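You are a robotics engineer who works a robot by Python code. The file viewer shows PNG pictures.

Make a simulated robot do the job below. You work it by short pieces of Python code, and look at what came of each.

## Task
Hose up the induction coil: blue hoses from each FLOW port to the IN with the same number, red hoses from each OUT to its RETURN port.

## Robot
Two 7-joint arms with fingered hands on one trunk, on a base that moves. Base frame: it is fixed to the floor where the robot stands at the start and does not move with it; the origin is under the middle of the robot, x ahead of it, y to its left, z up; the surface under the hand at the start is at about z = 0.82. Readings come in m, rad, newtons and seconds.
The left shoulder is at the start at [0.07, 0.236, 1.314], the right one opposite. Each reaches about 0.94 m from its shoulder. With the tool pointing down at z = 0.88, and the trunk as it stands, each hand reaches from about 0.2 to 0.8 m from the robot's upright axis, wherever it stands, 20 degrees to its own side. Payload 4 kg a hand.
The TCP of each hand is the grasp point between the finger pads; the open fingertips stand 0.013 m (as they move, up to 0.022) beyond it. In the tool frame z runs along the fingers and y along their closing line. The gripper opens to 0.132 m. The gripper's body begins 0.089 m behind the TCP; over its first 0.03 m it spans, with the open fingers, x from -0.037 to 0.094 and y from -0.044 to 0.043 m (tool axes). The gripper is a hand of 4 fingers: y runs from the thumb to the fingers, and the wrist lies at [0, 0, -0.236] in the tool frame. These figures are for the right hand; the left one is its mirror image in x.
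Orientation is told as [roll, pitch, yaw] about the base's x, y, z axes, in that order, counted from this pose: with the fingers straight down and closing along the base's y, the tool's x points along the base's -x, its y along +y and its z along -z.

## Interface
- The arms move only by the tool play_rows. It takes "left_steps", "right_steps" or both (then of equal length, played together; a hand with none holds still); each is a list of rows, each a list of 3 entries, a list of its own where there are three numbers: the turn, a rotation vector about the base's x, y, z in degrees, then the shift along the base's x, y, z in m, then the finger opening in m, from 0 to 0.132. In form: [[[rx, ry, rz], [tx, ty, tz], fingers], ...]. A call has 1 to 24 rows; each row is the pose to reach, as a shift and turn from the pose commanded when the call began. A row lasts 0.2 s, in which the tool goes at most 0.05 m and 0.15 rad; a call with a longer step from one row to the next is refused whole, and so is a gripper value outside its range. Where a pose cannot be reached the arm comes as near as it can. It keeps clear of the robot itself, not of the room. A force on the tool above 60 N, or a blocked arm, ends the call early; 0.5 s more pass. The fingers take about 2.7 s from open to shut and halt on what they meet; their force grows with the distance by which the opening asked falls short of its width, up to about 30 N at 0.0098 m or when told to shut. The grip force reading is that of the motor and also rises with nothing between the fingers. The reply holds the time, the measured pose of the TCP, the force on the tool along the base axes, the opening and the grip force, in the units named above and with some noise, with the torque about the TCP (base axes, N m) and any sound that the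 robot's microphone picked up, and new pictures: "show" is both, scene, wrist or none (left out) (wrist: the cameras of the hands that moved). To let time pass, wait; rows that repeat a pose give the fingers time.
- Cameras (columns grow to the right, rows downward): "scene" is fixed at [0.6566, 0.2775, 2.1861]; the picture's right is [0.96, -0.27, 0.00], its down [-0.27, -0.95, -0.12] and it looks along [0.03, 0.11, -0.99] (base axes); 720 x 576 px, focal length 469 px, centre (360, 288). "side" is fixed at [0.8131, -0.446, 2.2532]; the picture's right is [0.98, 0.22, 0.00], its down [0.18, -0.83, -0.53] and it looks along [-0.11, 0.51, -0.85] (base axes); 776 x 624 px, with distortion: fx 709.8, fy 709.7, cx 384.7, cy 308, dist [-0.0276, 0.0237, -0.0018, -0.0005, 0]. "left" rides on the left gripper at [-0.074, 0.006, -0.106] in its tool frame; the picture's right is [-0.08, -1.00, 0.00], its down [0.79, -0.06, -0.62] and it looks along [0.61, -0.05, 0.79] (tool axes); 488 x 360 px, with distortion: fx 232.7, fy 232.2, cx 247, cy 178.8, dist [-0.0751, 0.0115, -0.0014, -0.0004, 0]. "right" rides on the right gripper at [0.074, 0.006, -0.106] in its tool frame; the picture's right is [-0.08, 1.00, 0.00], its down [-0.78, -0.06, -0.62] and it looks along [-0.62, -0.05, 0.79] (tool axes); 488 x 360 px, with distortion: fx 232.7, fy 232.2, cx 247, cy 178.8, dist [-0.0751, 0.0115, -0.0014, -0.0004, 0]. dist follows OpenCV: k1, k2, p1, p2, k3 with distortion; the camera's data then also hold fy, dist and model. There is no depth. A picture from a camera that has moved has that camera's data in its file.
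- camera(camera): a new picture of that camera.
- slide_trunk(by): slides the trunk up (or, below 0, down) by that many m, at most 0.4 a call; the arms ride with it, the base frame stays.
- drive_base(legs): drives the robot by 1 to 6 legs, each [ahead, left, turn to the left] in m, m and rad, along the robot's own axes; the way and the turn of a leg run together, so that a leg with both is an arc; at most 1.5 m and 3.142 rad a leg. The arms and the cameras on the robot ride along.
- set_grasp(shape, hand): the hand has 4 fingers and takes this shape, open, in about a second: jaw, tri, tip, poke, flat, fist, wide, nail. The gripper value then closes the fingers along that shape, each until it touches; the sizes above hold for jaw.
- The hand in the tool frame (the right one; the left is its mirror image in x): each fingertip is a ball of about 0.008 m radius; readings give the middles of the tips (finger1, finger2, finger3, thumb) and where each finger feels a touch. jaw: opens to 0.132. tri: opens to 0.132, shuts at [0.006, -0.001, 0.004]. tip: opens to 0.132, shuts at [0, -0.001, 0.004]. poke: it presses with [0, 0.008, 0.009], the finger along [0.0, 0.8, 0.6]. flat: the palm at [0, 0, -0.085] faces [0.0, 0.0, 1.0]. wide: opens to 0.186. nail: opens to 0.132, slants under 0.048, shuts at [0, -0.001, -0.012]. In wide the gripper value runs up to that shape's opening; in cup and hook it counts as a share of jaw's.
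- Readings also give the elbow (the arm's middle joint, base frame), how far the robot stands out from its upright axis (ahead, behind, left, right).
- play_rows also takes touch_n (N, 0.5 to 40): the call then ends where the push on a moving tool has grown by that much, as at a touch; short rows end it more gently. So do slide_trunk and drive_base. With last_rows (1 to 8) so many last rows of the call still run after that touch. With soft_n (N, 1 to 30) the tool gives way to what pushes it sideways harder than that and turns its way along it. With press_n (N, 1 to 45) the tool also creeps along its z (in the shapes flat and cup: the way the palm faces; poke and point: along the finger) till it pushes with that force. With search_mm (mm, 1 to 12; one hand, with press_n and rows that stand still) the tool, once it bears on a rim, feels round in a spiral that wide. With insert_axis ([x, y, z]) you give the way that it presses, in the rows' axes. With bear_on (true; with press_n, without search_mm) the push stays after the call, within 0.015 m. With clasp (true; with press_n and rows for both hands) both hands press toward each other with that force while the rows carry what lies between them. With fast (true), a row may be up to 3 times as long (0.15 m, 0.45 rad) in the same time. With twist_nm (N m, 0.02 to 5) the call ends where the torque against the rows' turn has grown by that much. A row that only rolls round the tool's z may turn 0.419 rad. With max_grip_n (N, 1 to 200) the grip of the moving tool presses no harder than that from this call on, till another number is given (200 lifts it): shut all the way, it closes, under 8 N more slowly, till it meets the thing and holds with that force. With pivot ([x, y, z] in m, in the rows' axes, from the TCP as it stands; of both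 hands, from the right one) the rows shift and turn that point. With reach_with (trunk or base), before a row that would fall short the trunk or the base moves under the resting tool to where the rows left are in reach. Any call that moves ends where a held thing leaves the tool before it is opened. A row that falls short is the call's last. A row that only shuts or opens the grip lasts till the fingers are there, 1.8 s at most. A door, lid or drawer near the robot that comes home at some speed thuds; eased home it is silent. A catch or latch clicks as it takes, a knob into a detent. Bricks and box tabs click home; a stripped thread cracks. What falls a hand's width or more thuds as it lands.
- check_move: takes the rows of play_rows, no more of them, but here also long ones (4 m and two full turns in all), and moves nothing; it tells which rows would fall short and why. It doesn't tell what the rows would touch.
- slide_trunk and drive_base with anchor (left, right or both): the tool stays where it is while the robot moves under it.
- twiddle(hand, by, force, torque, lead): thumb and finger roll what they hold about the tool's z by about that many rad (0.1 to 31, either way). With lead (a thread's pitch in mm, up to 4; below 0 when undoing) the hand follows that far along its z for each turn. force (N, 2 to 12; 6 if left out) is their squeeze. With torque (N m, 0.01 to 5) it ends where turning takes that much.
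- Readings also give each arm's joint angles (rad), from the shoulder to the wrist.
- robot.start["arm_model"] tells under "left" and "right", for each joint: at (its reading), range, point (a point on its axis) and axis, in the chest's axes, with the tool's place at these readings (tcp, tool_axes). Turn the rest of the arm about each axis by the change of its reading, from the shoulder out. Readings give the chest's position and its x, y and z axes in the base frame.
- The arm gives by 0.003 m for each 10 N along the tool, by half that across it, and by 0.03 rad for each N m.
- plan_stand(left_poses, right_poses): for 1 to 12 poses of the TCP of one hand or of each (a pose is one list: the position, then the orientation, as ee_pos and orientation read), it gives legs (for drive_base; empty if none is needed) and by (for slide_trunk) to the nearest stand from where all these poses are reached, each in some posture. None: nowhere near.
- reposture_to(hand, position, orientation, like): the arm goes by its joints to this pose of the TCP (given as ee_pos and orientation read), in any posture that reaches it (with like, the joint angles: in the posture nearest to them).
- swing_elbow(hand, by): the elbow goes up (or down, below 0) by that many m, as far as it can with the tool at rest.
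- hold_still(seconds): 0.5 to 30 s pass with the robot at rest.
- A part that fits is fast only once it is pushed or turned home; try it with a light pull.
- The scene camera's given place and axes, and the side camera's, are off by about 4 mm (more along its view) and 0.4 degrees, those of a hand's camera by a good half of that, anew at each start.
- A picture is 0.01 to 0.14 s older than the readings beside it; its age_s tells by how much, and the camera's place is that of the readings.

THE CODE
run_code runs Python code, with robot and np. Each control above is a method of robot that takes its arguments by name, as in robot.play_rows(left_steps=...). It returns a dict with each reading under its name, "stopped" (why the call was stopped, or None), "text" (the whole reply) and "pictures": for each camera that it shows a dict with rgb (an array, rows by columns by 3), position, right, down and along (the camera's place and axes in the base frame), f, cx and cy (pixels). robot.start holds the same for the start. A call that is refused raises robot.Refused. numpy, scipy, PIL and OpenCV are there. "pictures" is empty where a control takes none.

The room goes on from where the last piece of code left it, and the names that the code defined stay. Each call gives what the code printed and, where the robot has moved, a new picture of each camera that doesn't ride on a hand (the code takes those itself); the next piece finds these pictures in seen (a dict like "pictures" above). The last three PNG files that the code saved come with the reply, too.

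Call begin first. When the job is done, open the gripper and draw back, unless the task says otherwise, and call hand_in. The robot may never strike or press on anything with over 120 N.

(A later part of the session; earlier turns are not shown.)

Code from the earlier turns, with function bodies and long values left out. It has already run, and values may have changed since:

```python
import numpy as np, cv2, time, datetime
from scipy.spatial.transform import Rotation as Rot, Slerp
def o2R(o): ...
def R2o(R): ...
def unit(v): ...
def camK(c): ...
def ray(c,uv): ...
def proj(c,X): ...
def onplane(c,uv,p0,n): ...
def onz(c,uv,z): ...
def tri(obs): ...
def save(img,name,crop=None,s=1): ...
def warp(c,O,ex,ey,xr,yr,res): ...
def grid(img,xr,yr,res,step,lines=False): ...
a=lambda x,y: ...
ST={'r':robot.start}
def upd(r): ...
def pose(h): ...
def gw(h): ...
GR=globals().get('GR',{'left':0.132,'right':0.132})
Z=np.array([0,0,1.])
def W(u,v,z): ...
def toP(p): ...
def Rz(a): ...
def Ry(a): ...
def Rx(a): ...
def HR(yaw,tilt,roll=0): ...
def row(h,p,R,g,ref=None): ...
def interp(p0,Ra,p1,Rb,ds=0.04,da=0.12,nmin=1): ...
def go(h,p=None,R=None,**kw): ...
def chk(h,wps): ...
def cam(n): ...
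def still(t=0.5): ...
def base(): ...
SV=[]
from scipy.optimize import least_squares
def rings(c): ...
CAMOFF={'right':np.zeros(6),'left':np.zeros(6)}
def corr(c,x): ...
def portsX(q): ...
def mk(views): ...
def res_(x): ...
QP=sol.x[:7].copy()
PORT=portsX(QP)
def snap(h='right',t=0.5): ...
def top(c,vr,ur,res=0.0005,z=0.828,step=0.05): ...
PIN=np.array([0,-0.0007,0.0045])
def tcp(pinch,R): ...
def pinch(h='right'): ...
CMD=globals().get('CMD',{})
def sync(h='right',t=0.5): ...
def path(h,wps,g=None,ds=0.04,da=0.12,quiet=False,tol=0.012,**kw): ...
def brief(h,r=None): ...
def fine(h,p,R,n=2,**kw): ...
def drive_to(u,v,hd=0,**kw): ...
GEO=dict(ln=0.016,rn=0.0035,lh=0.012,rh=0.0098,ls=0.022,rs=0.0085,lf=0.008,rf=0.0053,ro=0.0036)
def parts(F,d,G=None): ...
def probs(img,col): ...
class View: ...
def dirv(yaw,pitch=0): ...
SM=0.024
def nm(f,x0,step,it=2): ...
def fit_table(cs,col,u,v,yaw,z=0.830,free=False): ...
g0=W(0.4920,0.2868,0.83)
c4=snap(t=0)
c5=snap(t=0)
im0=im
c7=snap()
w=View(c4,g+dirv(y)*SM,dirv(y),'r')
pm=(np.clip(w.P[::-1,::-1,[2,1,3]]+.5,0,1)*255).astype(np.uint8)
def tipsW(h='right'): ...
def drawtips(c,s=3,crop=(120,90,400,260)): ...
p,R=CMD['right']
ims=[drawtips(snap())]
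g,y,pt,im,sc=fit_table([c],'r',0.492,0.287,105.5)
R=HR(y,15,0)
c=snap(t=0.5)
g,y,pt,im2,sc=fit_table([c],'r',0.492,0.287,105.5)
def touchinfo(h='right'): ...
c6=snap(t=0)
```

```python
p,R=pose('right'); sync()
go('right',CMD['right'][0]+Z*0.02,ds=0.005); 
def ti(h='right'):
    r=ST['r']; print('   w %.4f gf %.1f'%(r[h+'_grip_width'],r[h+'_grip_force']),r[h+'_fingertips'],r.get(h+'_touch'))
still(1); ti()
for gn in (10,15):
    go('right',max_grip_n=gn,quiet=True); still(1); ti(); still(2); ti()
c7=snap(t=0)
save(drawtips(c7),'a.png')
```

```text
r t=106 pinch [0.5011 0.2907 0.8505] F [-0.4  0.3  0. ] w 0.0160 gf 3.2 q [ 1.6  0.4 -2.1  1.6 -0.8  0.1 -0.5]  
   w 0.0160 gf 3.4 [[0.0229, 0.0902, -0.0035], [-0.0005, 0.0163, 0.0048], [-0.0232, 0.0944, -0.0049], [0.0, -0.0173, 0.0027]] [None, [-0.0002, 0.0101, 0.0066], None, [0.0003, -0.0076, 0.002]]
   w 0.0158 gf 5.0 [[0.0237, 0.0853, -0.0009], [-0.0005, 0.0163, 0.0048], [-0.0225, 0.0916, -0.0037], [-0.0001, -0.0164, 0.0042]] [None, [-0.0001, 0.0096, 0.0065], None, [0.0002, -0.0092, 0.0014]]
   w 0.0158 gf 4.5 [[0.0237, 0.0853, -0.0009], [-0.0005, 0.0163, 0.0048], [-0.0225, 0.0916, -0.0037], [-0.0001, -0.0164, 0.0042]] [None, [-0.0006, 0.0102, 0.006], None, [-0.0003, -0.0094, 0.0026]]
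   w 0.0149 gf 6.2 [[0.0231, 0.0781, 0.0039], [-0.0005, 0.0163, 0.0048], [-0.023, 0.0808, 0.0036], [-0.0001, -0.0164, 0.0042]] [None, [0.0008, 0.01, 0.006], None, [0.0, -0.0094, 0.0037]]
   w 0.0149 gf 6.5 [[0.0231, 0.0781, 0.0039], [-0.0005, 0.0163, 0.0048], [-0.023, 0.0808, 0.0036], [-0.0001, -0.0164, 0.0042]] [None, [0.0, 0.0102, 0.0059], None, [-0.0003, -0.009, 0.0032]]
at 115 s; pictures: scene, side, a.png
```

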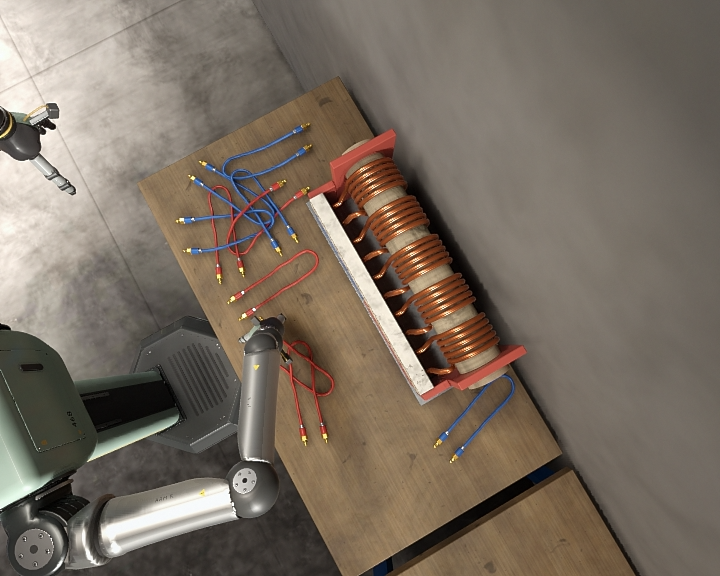

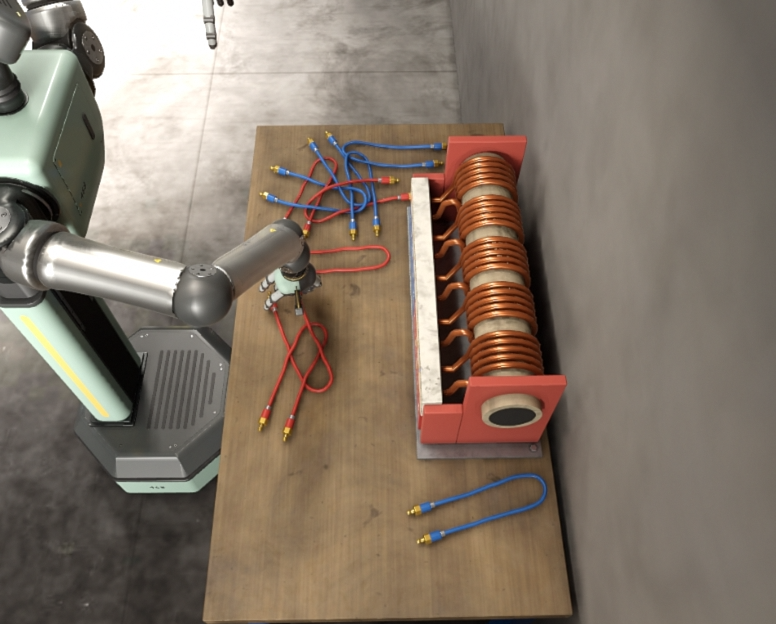

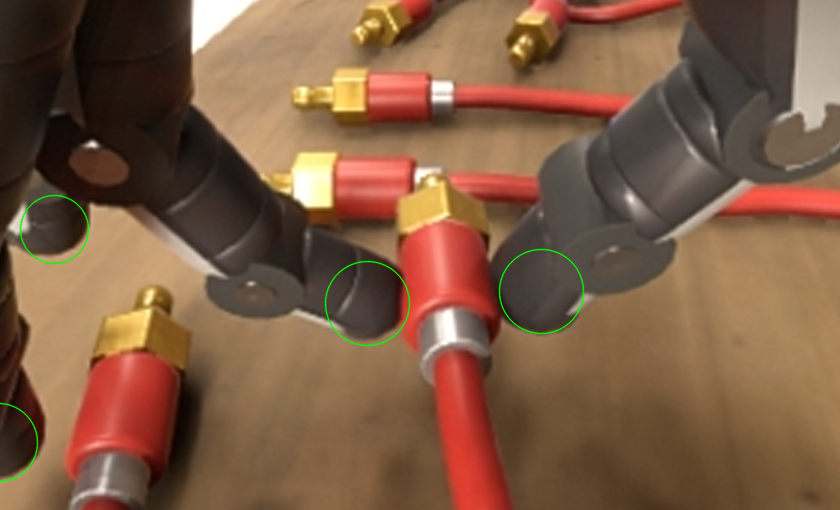

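```python
smp=[];tp=[]
for i in range(12):
    still(0.5); c=cam('right'); p,R=pose('right'); K,d,Rc,pc=camK(c)
    smp.append(np.r_[R.T@(pc-p),Rot.from_matrix(R.T@Rc).as_rotvec()]); tp.append(pc)
smp=np.array(smp); print(smp.mean(0),smp.std(0),np.std(tp,0))
CT={'right':(smp.mean(0)[:3],Rot.from_rotvec(smp[:,3:]).mean().as_matrix())}
def exact(h,c=None):
    c=c or cam(h); K,d,Rc,pc=camK(c); R=Rc@CT[h][1].T; return pc-R@CT[h][0],R
def sync(h='right',t=0.5):
    if t: still(t)
    CMD[h]=exact(h) if h in CT else pose(h)
def snap(h='right',t=0.6):
    if t: still(t)
    c0=cam(h); c=corr(c0,CAMOFF[h]); c['tool']=exact(h,c0); return c
def fit_hand(c,col,F0,d0,prior=1.0):
    "F0,d0 world guess; pinch constrains the axis to pass near the pinch point"
    p,R=c['tool']; w=View(c,F0,d0,col); a=unit(np.cross(Z,d0)); b=np.cross(d0,a); P0=p+R@PIN
    s0=(F0-P0)@d0
    def un(x):
        d=unit(d0+a*np.radians(x[3])+b*np.radians(x[4])); return P0+a*x[1]/1000+b*x[2]/1000+d*(s0+x[0]/1000),d
    f=lambda x:-w.score(*un(x))+prior*0.004*((x[0]/4)**2+(x[1]/2)**2+(x[2]/1.5)**2+(x[3]/10)**2+(x[4]/10)**2)
    x,fv=nm(f,np.zeros(5),[2,1,1,4,4],3); F,d=un(x)
    dp=toP(d); print('  in hand: s %.1f lat %.1f up %.1f yaw %.1f pitch %.1f score %.2f'%(s0*1000+x[0],x[1],x[2],np.degrees(np.arctan2(dp[1],dp[0])),np.degrees(np.arcsin(dp[2])),-fv))
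    return R.T@(F-p),R.T@d,w.show(F,d)
c=snap(); p,R=c['tool']; d=dirv(102)
Ft,dt,im=fit_hand(c,'r',p+R@PIN+d*0.024,d)
save(im,'a.png')
go('right',max_grip_n=5,quiet=True)
sync(); go('right',CMD['right'][0]-Z*0.019,ds=0.004); go('right',g=0.036); go('right',CMD['right'][0]+Z*0.03)
```

```text
[ 0.0731  0.007  -0.1063 -0.5042 -0.544   1.5818] [0.     0.     0.     0.0002 0.0002 0.    ] [0. 0. 0.]
  in hand: s 23.5 lat 1.9 up 1.5 yaw 102.7 pitch -1.8 score 1.09
r t=124 pinch [0.5015 0.2909 0.831 ] F [0.5 0.1 0.1] w 0.0153 gf 2.8 q [ 1.5  0.3 -2.1  1.6 -0.8  0.1 -0.5]  
r t=126 pinch [0.5025 0.2913 0.8314] F [0.1 0.1 0.1] w 0.0363 gf 0.1 q [ 1.5  0.3 -2.1  1.6 -0.8  0.1 -0.5]  
r t=126 pinch [0.4987 0.2929 0.8627] F [-1.  -0.5 -0.2] w 0.0358 gf 0.1 q [ 1.6  0.4 -2.1  1.6 -0.8  0.1 -0.5]
at 126 s; pictures: scene, side, a.png
```

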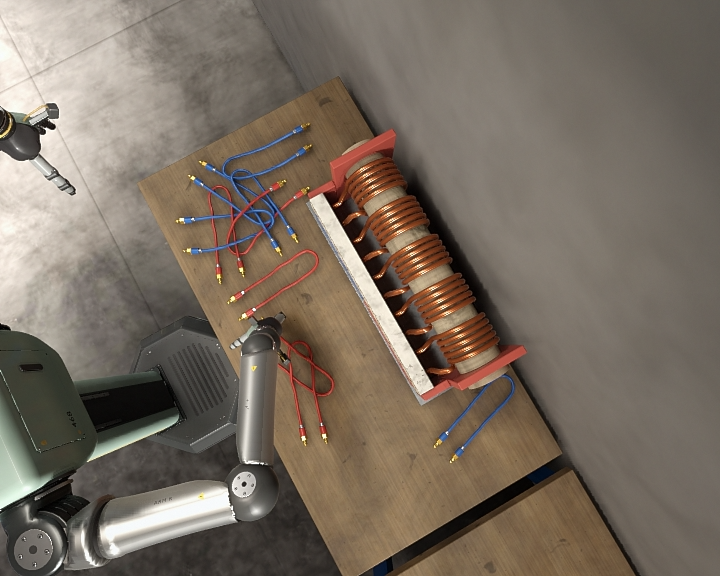

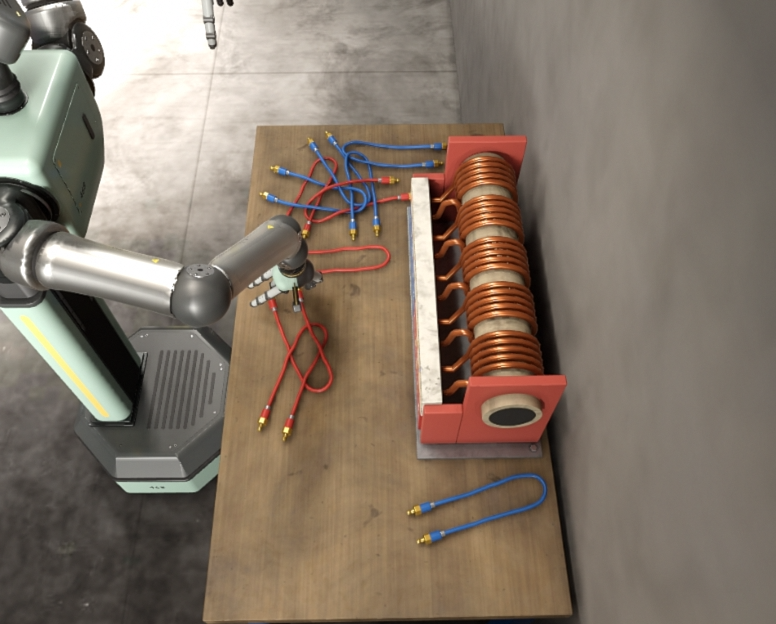

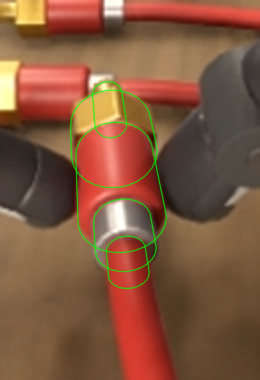

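```python
lib=r'''
PIN=np.array([0,0.0,0.0045])
CTS=globals().get('CTS',{'right':[],'left':[]})
def addCT(h,c,tool):
    p,R=tool; K,d,Rc,pc=camK(c); x=np.r_[R.T@(pc-p),Rot.from_matrix(R.T@Rc).as_rotvec()]
    if CTS[h] and np.abs(x-CTS[h][-1]).max()<2e-4: return
    CTS[h].append(x); m=np.mean(CTS[h],0); CT[h]=(m[:3],Rot.from_rotvec(m[3:]).as_matrix())
def snap(h='right',t=0.6):
    if t: still(t)
    c0=cam(h)
    if t and len(CTS[h])<80: addCT(h,c0,pose(h))
    c=corr(c0,CAMOFF[h]); c['tool']=exact(h,c0); return c
HELD={}
def hover(col,u,v,yaw,tilt=25,psi=5,h='right',hz=0.035,z=0.830,op=0.036,roll=0):
    R=HR(yaw+psi,tilt,roll); g=W(u,v,z)
    if not go(h,tcp(g+Z*hz,R),R,g=op,quiet=True): return None
    c=snap(h,0.8)
    g,y,pt,im,sc=fit_table([c],col,u,v,yaw,z); print('plug',toP(g),'yaw %.1f score %.2f'%(y,sc))
    return dict(g=g,y=y,im=im,sc=sc,c=c,col=col,tilt=tilt,psi=psi,roll=roll)
def grab(H,h='right',s=0.026,lift=0.025,gn=15):
    g,y,col=H['g'],H['y'],H['col']; z=g[2]
    R=HR(y+H['psi'],H['tilt'],H['roll'])
    fine(h,tcp(g+Z*0.014,R),R,n=1)
    c=snap(h); gp=toP(g); g2,y2,pt,im,sc=fit_table([c],col,gp[0],gp[1],y,z); print('plug',toP(g2),'yaw %.1f score %.2f'%(y2,sc))
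    if np.linalg.norm(g2-g)<0.006 and abs(y2-y)<6:
        d=dirv(y); e=g2-g; g=g+e-0.5*(e@d)*d; y=(y+y2)/2
    else: print('fits differ'); save(np.hstack([H['im'],im]),'a.png'); return False
    d=dirv(y); g=g+d*(SM-s); R=HR(y+H['psi'],H['tilt'],H['roll'])
    fine(h,tcp(g+Z*0.007,R),R,n=1)
    go(h,tcp(g-Z*0.007,R),R,ds=0.0015,touch_n=3.0,quiet=True); sync(h)
    pz=(CMD[h][0]+CMD[h][1]@PIN)[2]; print('down at %.4f'%pz,ST['r'].get(h+'_touch'))
    if pz>z+0.0035: print('too high'); return False
    go(h,g=0.0,max_grip_n=5,quiet=True); still(0.5); ti(h)
    sync(h,0); ok=go(h,CMD[h][0]+Z*lift,ds=0.006,quiet=True)
    go(h,max_grip_n=gn,quiet=True); c=snap(h,1.0); ti(h)
    if gw(h)<0.012: print('LOST'); return False
    p,R=c['tool']; Ft,dt,im3=fit_hand(c,col,p+R@PIN+d*s,d)
    HELD.clear(); HELD.update(F=Ft,d=dt,col=col,im=np.hstack([H['im'],im,im3]),c=c)
    return True
def rehand(h='right',t=0.6,prior=1.0):
    c=snap(h,t); p,R=c['tool']
    HELD['F'],HELD['d'],HELD['im']=fit_hand(c,HELD['col'],p+R@HELD['F'],R@HELD['d'],prior); HELD['c']=c
    return c
'''
open('lib3.py','w').write(lib); exec(lib)
for c in SV: addCT('right',c,c['tool'])
print(CT)
H=hover('r',0.5005,0.291,102)
if H and grab(H): save(HELD['im'],'a.png')
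```

```text
{'right': (array([ 0.0737,  0.0054, -0.1061]), array([[-0.0777, -0.7851, -0.6145],
       [ 0.997 , -0.0618, -0.0471],
       [-0.001 , -0.6163,  0.7875]]))}
plug [0.5009 0.2935 0.83  ] yaw 103.6 score 0.86
plug [0.4998 0.2952 0.83  ] yaw 103.1 score 0.85
down at 0.8315 [None, None, None, [0.0066, -0.0309, 0.0152]]
   w 0.0155 gf 5.2 [[0.023, 0.0862, -0.0014], [0.0, 0.0165, 0.0052], [-0.0227, 0.0892, -0.0025], [-0.0003, -0.0178, 0.0035]] [[0.0258, 0.0868, 0.005], [0.001, 0.0104, 0.006], None, [0.0019, -0.0143, 0.0095]]
   w 0.0132 gf 7.2 [[0.0235, 0.0785, 0.0032], [0.0, 0.0168, 0.0066], [-0.0227, 0.0781, 0.0039], [0.0001, -0.017, 0.0042]] [None, [0.001, 0.0099, 0.0064], None, [0.0018, -0.0097, 0.0075]]
  in hand: s 23.6 lat -0.7 up 0.1 yaw 105.0 pitch -1.6 score 0.79
at 140 s; pictures: scene, side, a.png
```

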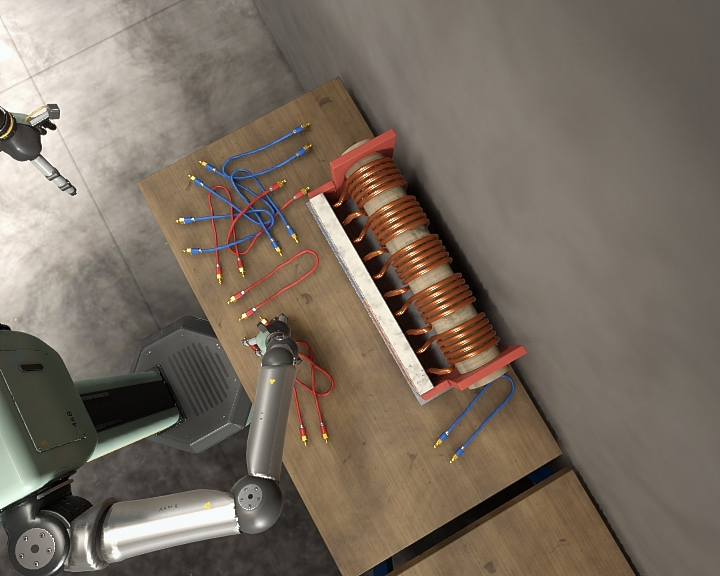

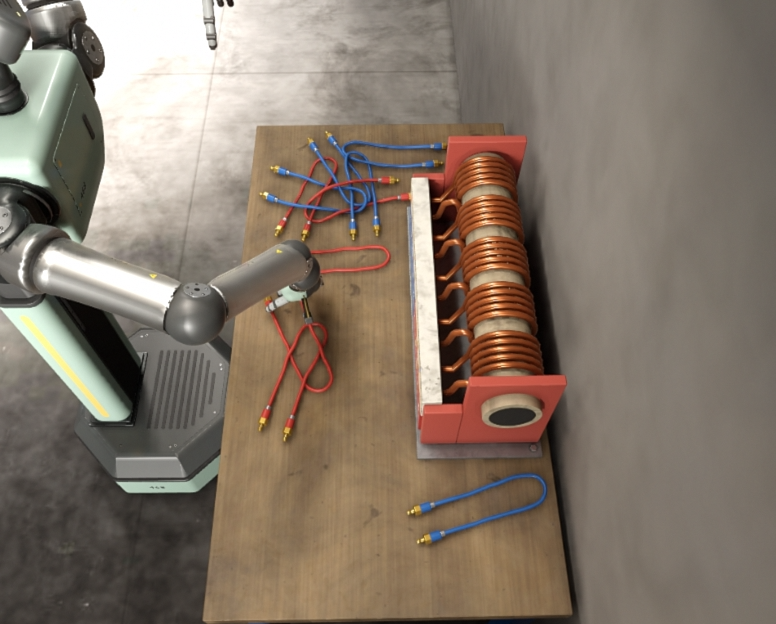

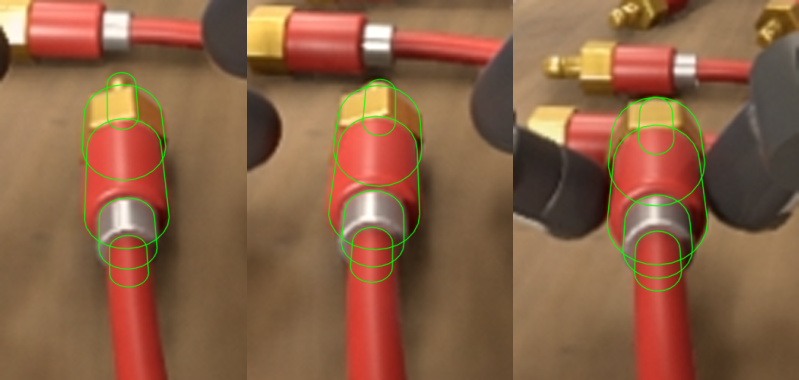

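```python
NRM=dirv(np.degrees(QP[2]))
def align(R,d,D):
    a=R@d; ax=np.cross(a,D); n=np.linalg.norm(ax)
    return R if n<1e-9 else Rot.from_rotvec(ax/n*np.arctan2(n,a@D)).as_matrix()@R
def plugpose(X,D=None,tilt=25,psi=5,roll=0,yaw=0):
    D=NRM if D is None else D
    R=align(Rot.from_rotvec(-D*np.radians(-roll)).as_matrix()@HR(yaw+psi,tilt),HELD['d'],D)
    return np.asarray(X)-R@HELD['F'],R
def carry(pts,h='right',**kw):
    "pts: (u,v,z,yaw[,tilt]) of the pinch"
    wps=[]
    for q in pts:
        R=HR(q[3]+5,q[4] if len(q)>4 else 25); wps.append((tcp(W(*q[:3]),R),R))
    kw.setdefault('ds',0.02); kw.setdefault('da',0.1)
    return path(h,wps,**kw)
carry([(0.51,0.28,0.90,95),(0.60,0.17,0.92,45),(0.67,0.02,0.90,5)])
j=9
p,R=plugpose(PORT[j]-NRM*0.045); fine('right',p,R); brief('right'); ti()
c=rehand()
def portmeas(c,j):
    rg=rings(c); out=[]
    if len(rg)==0: return None
    uv=proj(c,PORT)
    for r_ in rg:
        dd=np.linalg.norm(uv-r_[:2],axis=1); k=dd.argmin()
        if dd[k]<10: out.append((k,r_[:2]))
    if not out: return None
    ks=[k for k,_ in out]; o=np.array([x for _,x in out]); wt=1/(1+np.linalg.norm(PORT[ks]-PORT[j],axis=1)/0.06)
    s=least_squares(lambda x:np.r_[((proj(c,PORT[ks]+W(*x/1000))-o)*wt[:,None]/0.1).ravel(),x[0]/1.5],np.zeros(3))
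    print('  port offset mm',s.x.round(1),'from',ks)
    return PORT[j]+W(*s.x/1000)
X=portmeas(c,j)
save(np.hstack([cv2.resize(c['rgb'][::-1,::-1],None,fx=2,fy=2,interpolation=cv2.INTER_CUBIC),cv2.resize(HELD['im'],(500,720))]),'a.png')
```

```text
PATH off: 0.2876 m 1.468 rad
r t=141 pinch [0.5186 0.2673 0.9043] F [0.2 0.5 1. ] w 0.0000 gf 2.6 q [ 1.6  0.6 -2.   1.7 -0.8  0.2 -0.5] STOP:stopped in row 6 (right hand): the held thing left the tool; the commanded pose is now the measured one 
r t=148 pinch [ 0.6997 -0.026   0.8708] F [ 0.3 -0.1 -0.5] w 0.0000 gf 15.5 q [ 1.4  0.8 -1.9  1.3 -0.7 -0.2  0.4]  
   w 0.0000 gf 15.5 [[0.0227, 0.0772, 0.0041], [0.0003, 0.0052, 0.0045], [-0.023, 0.0786, 0.0036], [0.0005, -0.007, 0.0026]] None
  in hand: s 37.2 lat 5.7 up 2.5 yaw -3.5 pitch 3.6 score -0.03
  port offset mm [ 0.1 -1.4 -1.7] from [np.int64(19), np.int64(9)]
at 148 s; pictures: scene, side, a.png
```

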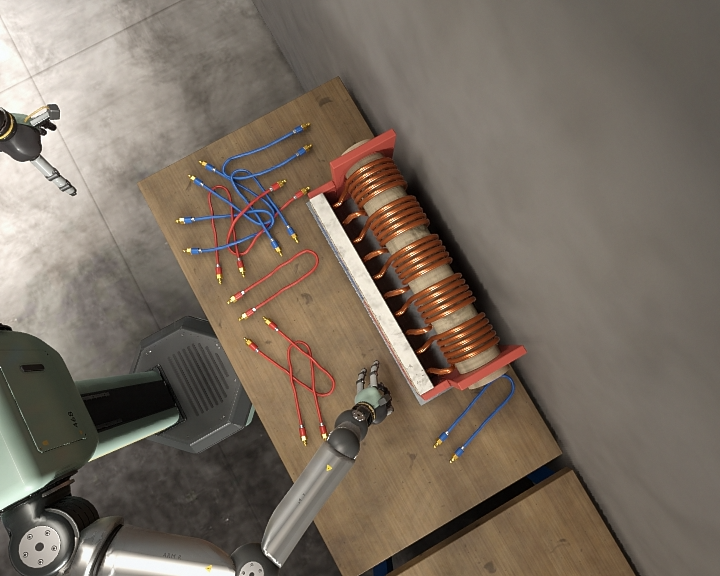

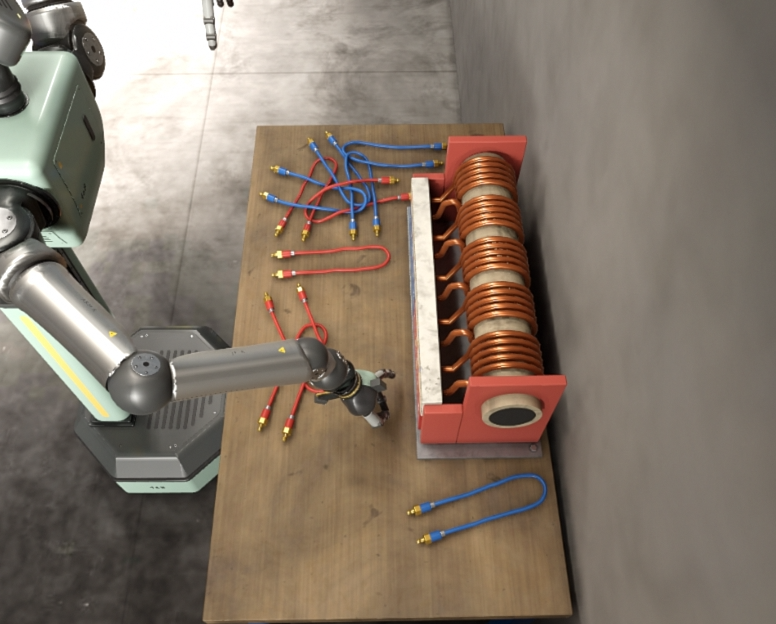

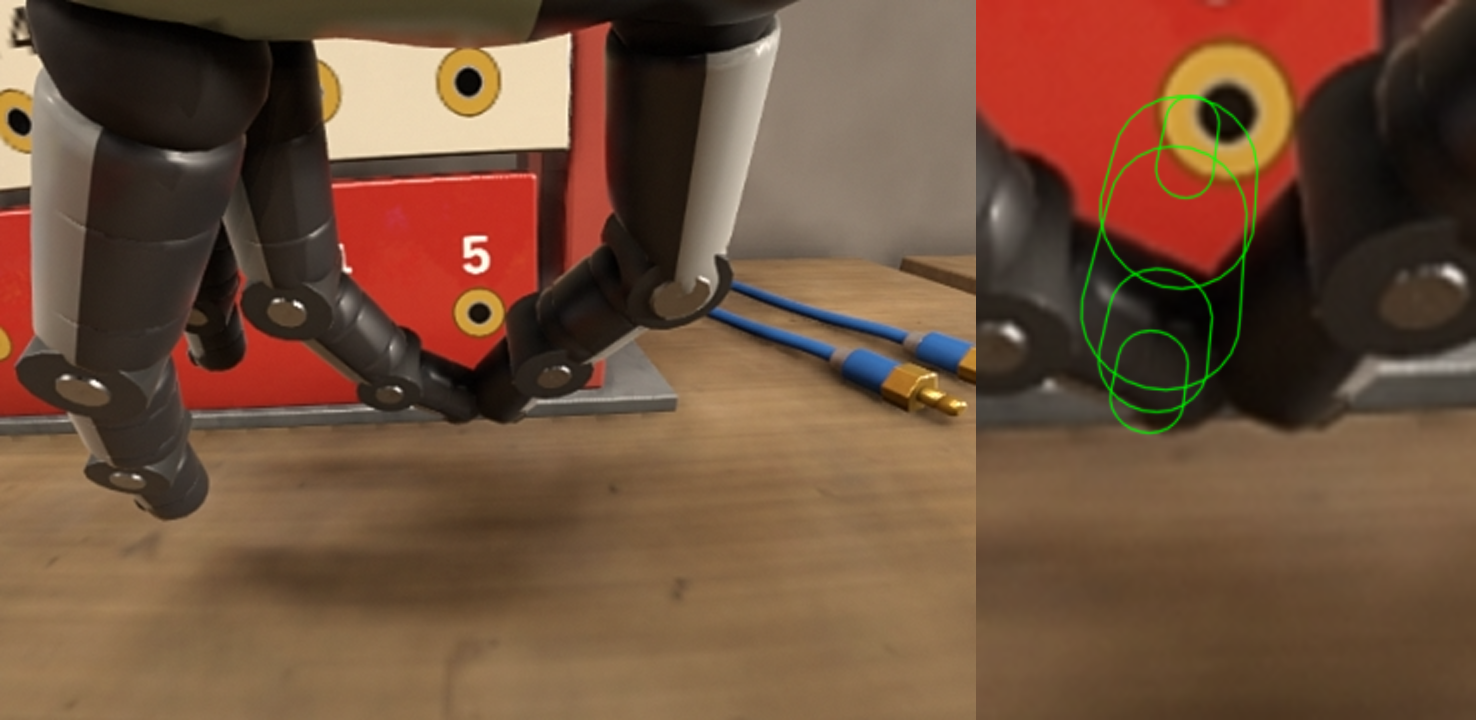

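```python
class Fail(Exception): pass
def must(ok,msg=''):
    if not ok: raise Fail(msg)
go('right',g=0.04,quiet=True)
carry([(0.62,0.1,0.92,30,15),(0.52,0.28,0.90,95,10)],ds=0.04)
upd(robot.set_grasp(shape='nail',hand='right')); GR['right']=0.132
go('right',g=0.038); still(2); ti()
PIN=np.array([0,-0.0005,-0.0113])
H=hover('r',0.508,0.29,103,tilt=10,psi=5,op=0.038,z=0.8315)
save(H['im'],'a.png')
```

```text
r t=154 pinch [0.5165 0.2776 0.8988] F [-0.   0.8  0.2] w 0.0395 gf 0.2 q [ 1.6  0.4 -2.   1.6 -1.   0.1 -0.5]  
r t=158 pinch [0.5182 0.2785 0.8985] F [ 0.2 -0.1  0.1] w 0.0385 gf 0.1 q [ 1.6  0.4 -2.   1.6 -1.   0.1 -0.5]  
   w 0.0385 gf 0.0 [[0.0233, 0.1033, -0.0128], [0.0002, 0.027, -0.0112], [-0.0226, 0.1001, -0.0103], [0.0007, -0.0291, -0.012]] None
plug [0.5102 0.2918 0.8315] yaw 109.2 score 0.87
at 162 s; pictures: scene, side, a.png
```

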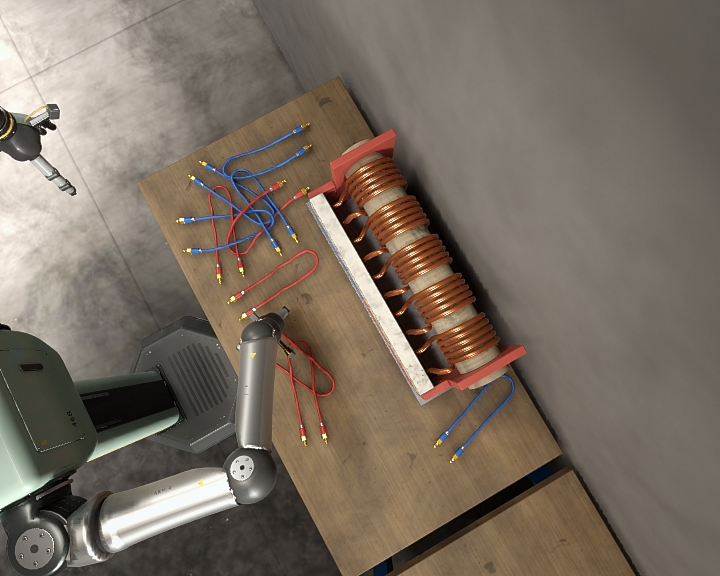

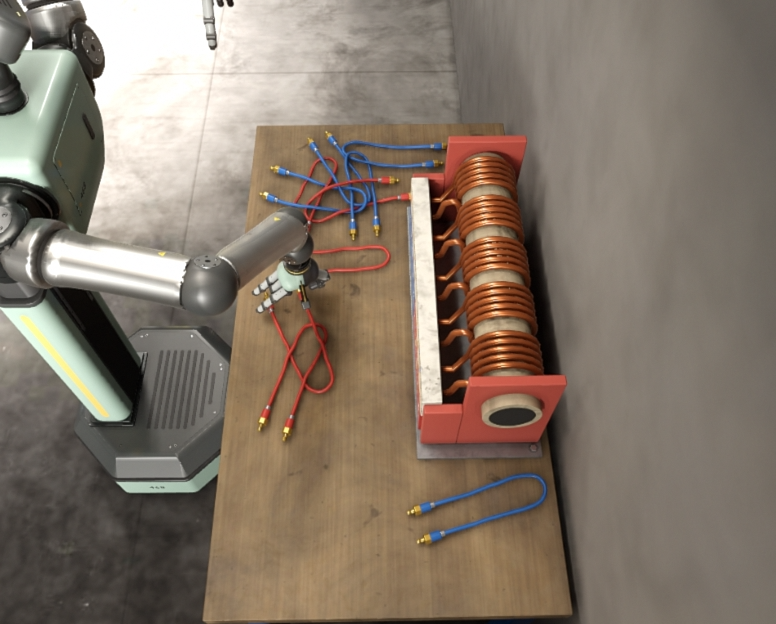

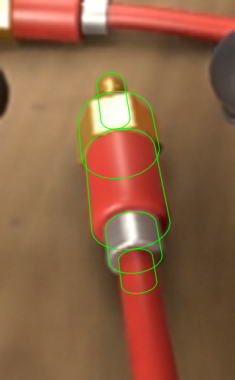

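```python
g,y=H['g'],H['y']; d=dirv(y); g=g+d*(SM-0.027)-Z*0.0015; R=HR(y+5,10,0)
fine('right',tcp(g+Z*0.016,R),R,n=1); go('right',g=0.034,quiet=True)
go('right',tcp(g-Z*0.007,R),R,ds=0.0015,touch_n=3.0,quiet=True); sync(); brief('right'); touchinfo()
ims=[drawtips(snap(t=0))]
go('right',g=0.0,max_grip_n=5,quiet=True); still(0.5); brief('right'); touchinfo(); ti()
ims.append(drawtips(snap(t=0)))
save(np.hstack(ims),'a.png')
```

```text
r t=169 pinch [0.5112 0.2884 0.8299] F [0.  0.1 0.8] w 0.0348 gf 0.0 q [ 1.5  0.3 -2.1  1.5 -0.9  0.1 -0.8]  
  tips [0.8284 0.8296 0.835  0.8303] tool [-0.0004, 0.0249, -0.0109] [0.0, -0.0271, -0.0116] touch [[0.0235, 0.1041, -0.0067], None, None, None]
r t=172 pinch [0.5104 0.2878 0.8321] F [-1.2 -0.7  4. ] w 0.0164 gf 5.2 q [ 1.5  0.2 -2.1  1.4 -0.9  0.1 -0.8]  
  tips [0.8275 0.8319 0.8277 0.8344] tool [0.0004, 0.0132, -0.011] [-0.0003, -0.0197, -0.0138] touch [[0.0242, 0.1003, -0.0023], [0.0, 0.0088, -0.0131], [-0.0219, 0.089, 0.0031], [0.0007, -0.0124, -0.0118]]
   w 0.0164 gf 5.2 [[0.024, 0.0995, -0.0098], [0.0004, 0.0132, -0.011], [-0.0227, 0.0897, -0.0019], [-0.0003, -0.0197, -0.0138]] [[0.0242, 0.1003, -0.0023], [0.0, 0.0088, -0.0131], [-0.0219, 0.089, 0.0031], [0.0007, -0.0124, -0.0118]]
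at 172 s; pictures: scene, side, a.png
```

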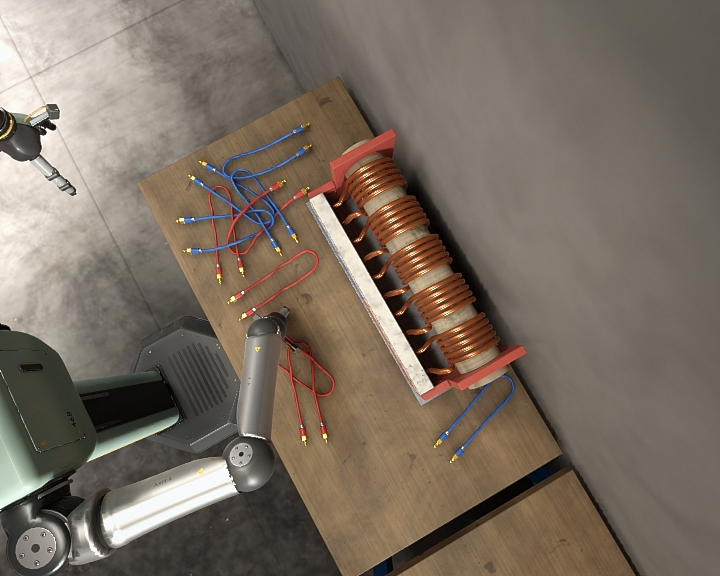

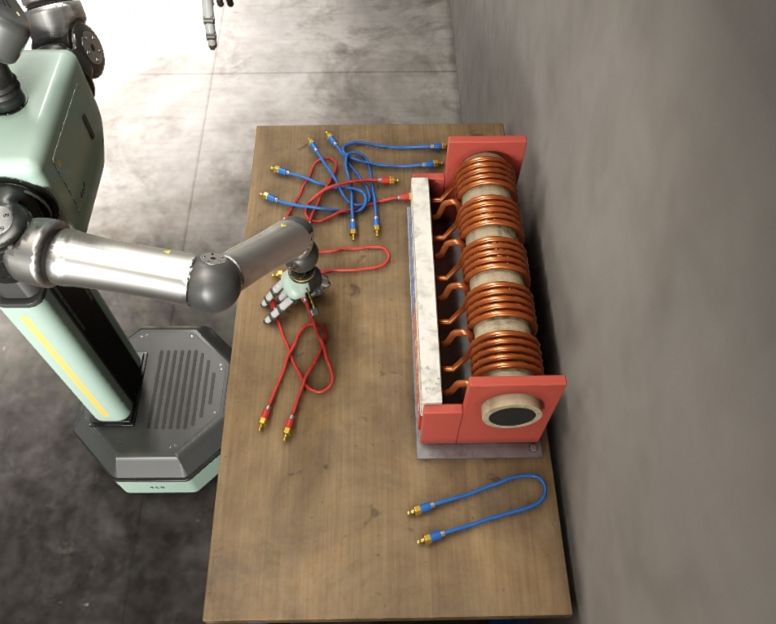

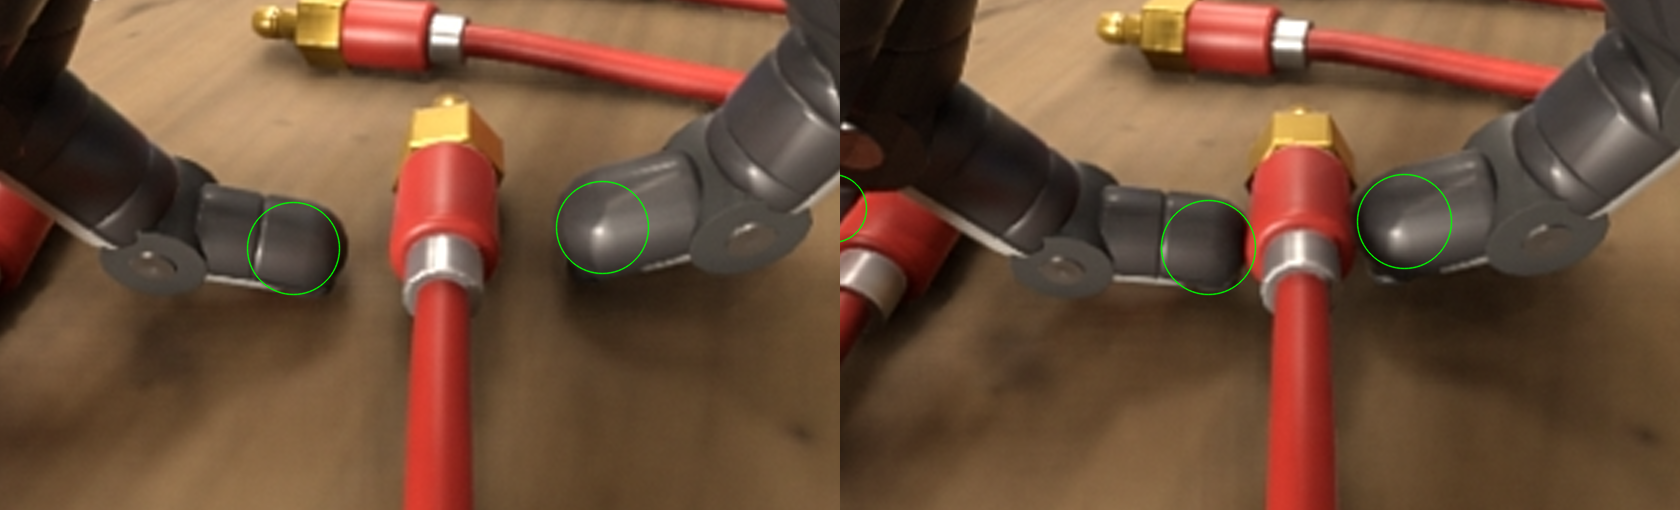

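```python
sync(); go('right',CMD['right'][0]+Z*0.022,ds=0.005)
ims=[]
for gn in (5,10,15,22,30):
    if gw('right')<0.01: break
    go('right',max_grip_n=gn,quiet=True); still(2); ti(); ims.append(drawtips(snap(t=0),crop=(180,130,330,230)))
save(np.hstack(ims),'a.png',None,0.8)
```

```text
r t=174 pinch [0.5118 0.2883 0.8516] F [-0.8  0.6 -0.6] w 0.0161 gf 5.1 q [ 1.5  0.3 -2.1  1.5 -0.9  0.1 -0.8]  
   w 0.0161 gf 4.4 [[0.0226, 0.0883, -0.0004], [0.0004, 0.0132, -0.011], [-0.0229, 0.085, 0.0008], [-0.0003, -0.0197, -0.0138]] [None, [-0.0004, 0.0095, -0.0126], None, [-0.0008, -0.0122, -0.012]]
   w 0.0147 gf 10.0 [[0.023, 0.0887, -0.0013], [-0.0001, 0.0129, -0.0121], [-0.0236, 0.0786, 0.0028], [-0.0002, -0.0193, -0.0125]] [None, [0.0005, 0.008, -0.0135], [-0.0223, 0.0718, 0.0069], [0.0001, -0.012, -0.013]]
   w 0.0131 gf 15.2 [[0.023, 0.0887, -0.0013], [0.0001, 0.0126, -0.011], [-0.0236, 0.0786, 0.0028], [0.0, -0.018, -0.0135]] [None, [0.0008, 0.0086, -0.0125], [-0.0214, 0.0717, 0.0061], [-0.0004, -0.0109, -0.0117]]
   w 0.0122 gf 22.2 [[0.023, 0.0887, -0.0013], [0.0001, 0.0126, -0.011], [-0.0236, 0.0786, 0.0028], [0.0, -0.018, -0.0135]] [None, [-0.0008, 0.0078, -0.0131], [-0.0217, 0.0722, 0.0067], [-0.0002, -0.0105, -0.0113]]
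   w 0.0114 gf 30.2 [[0.023, 0.0887, -0.0013], [0.0003, 0.0121, -0.0117], [-0.0236, 0.0786, 0.0028], [0.0, -0.018, -0.0135]] [None, [0.0002, 0.008, -0.0128], [-0.0219, 0.0723, 0.007], [0.0005, -0.0116, -0.0123]]
at 187 s; pictures: scene, side, a.png
```

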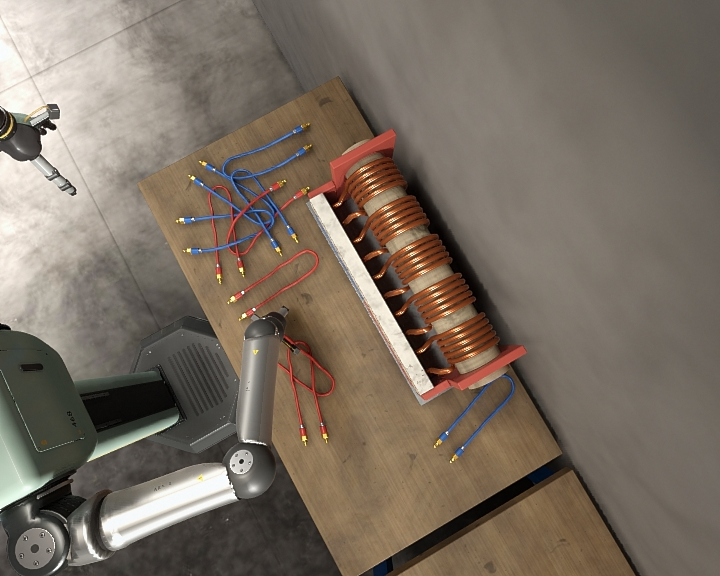

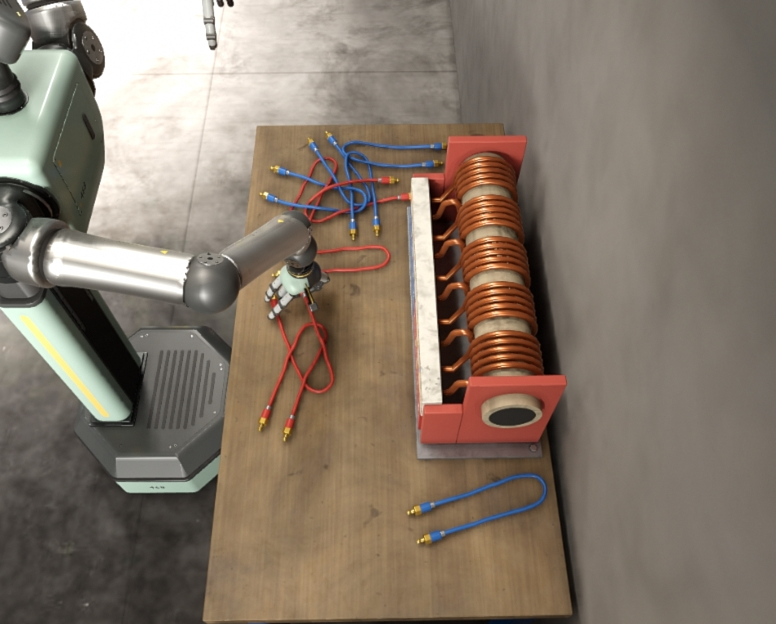

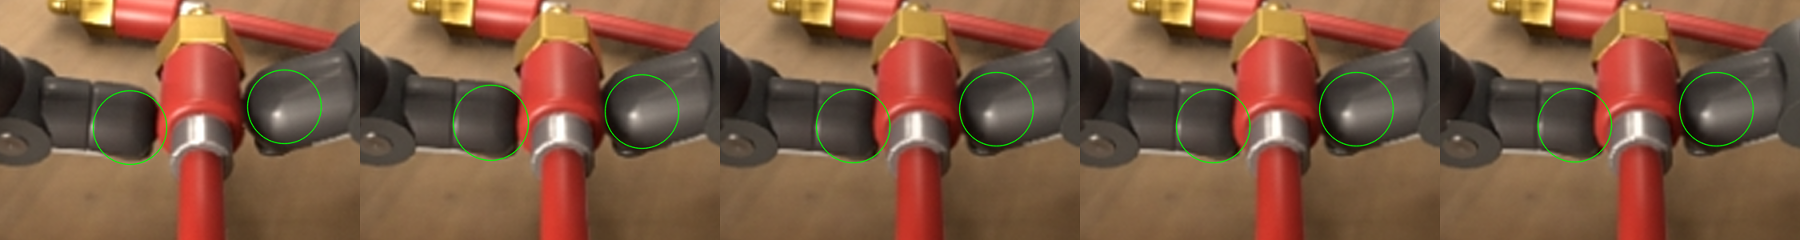

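```python
PIN=np.array([0,-0.0025,-0.012])
go('right',max_grip_n=20,quiet=True)
go('right',CMD['right'][0]+Z*0.015,ds=0.005,quiet=True)
c=snap(); p,R=c['tool']; d=dirv(109)
Ft,dt,im=fit_hand(c,'r',p+R@PIN+d*0.027,d); HELD.update(F=Ft,d=dt,col='r')
ims=[im]
for q in [(0.54,0.26,0.875,85,10),(0.60,0.17,0.88,45,10),(0.66,0.03,0.88,8,10)]:
    must(carry([q],ds=0.015,da=0.08)); rehand(); ti(); ims.append(HELD['im'])
j=9
p,R=plugpose(PORT[j]-NRM*0.04,tilt=10); must(fine('right',p,R)); brief('right'); ti()
c=rehand(); X=portmeas(c,j); ims.append(HELD['im'])
save(c['rgb'][::-1,::-1],'a.png',None,2); save(np.hstack(ims),'b.png')
```

```text
in hand: s 27.4 lat 0.2 up 2.1 yaw 111.7 pitch -2.7 score 0.66
r t=192 pinch [0.5429 0.2608 0.8751] F [-0.3  0.1  0. ] w 0.0109 gf 19.5 q [ 1.5  0.4 -2.   1.5 -1.   0.  -0.4]  
  in hand: s 28.2 lat 0.3 up 1.3 yaw 87.4 pitch -2.3 score 0.71
   w 0.0109 gf 20.0 [[0.023, 0.0887, -0.0013], [0.0002, 0.0114, -0.0106], [-0.0229, 0.0778, 0.0035], [0.0, -0.018, -0.0135]] [None, [0.0002, 0.0075, -0.0132], None, [0.0004, -0.0105, -0.0105]]
r t=194 pinch [0.6016 0.1707 0.8778] F [ 0.4  1.  -0.4] w 0.0109 gf 20.1 q [ 1.5  0.5 -1.9  1.4 -1.  -0.1  0. ]  
  in hand: s 28.1 lat 0.0 up 1.5 yaw 47.3 pitch -3.0 score 0.71
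   w 0.0109 gf 19.9 [[0.023, 0.0887, -0.0013], [0.0002, 0.0114, -0.0106], [-0.0229, 0.0778, 0.0035], [0.0, -0.018, -0.0135]] [None, [-0.0006, 0.0085, -0.0131], None, [0.0, -0.011, -0.0108]]
r t=198 pinch [0.6602 0.0328 0.8769] F [ 1.3  0.1 -0.1] w 0.0109 gf 20.2 q [ 1.4  0.6 -1.8  1.2 -1.1 -0.   0.3]  
  in hand: s 28.0 lat -0.3 up 1.9 yaw 9.8 pitch -3.1 score 0.55
   w 0.0109 gf 19.2 [[0.023, 0.0887, -0.0013], [0.0002, 0.0114, -0.0106], [-0.0229, 0.0778, 0.0035], [0.0, -0.018, -0.0135]] [None, [0.0001, 0.0083, -0.0125], None, [-0.0002, -0.0105, -0.0104]]
r t=202 pinch [ 0.7048 -0.0246  0.8699] F [ 0.9 -0.  -0.2] w 0.0109 gf 19.7 q [ 1.4  0.6 -1.8  0.9 -1.   0.   0.3]  
   w 0.0109 gf 19.7 [[0.023, 0.0887, -0.0013], [0.0002, 0.0114, -0.0106], [-0.0229, 0.0778, 0.0035], [0.0, -0.018, -0.0135]] [None, [0.0, 0.008, -0.013], None, [0.0005, -0.0107, -0.011]]
  in hand: s 31.2 lat -0.7 up 2.4 yaw -2.4 pitch 23.9 score 0.69
  port offset mm [ 0.9 -1.1 -0.8] from [np.int64(9), np.int64(8)]
at 203 s; pictures: scene, side, a.png, b.png
```

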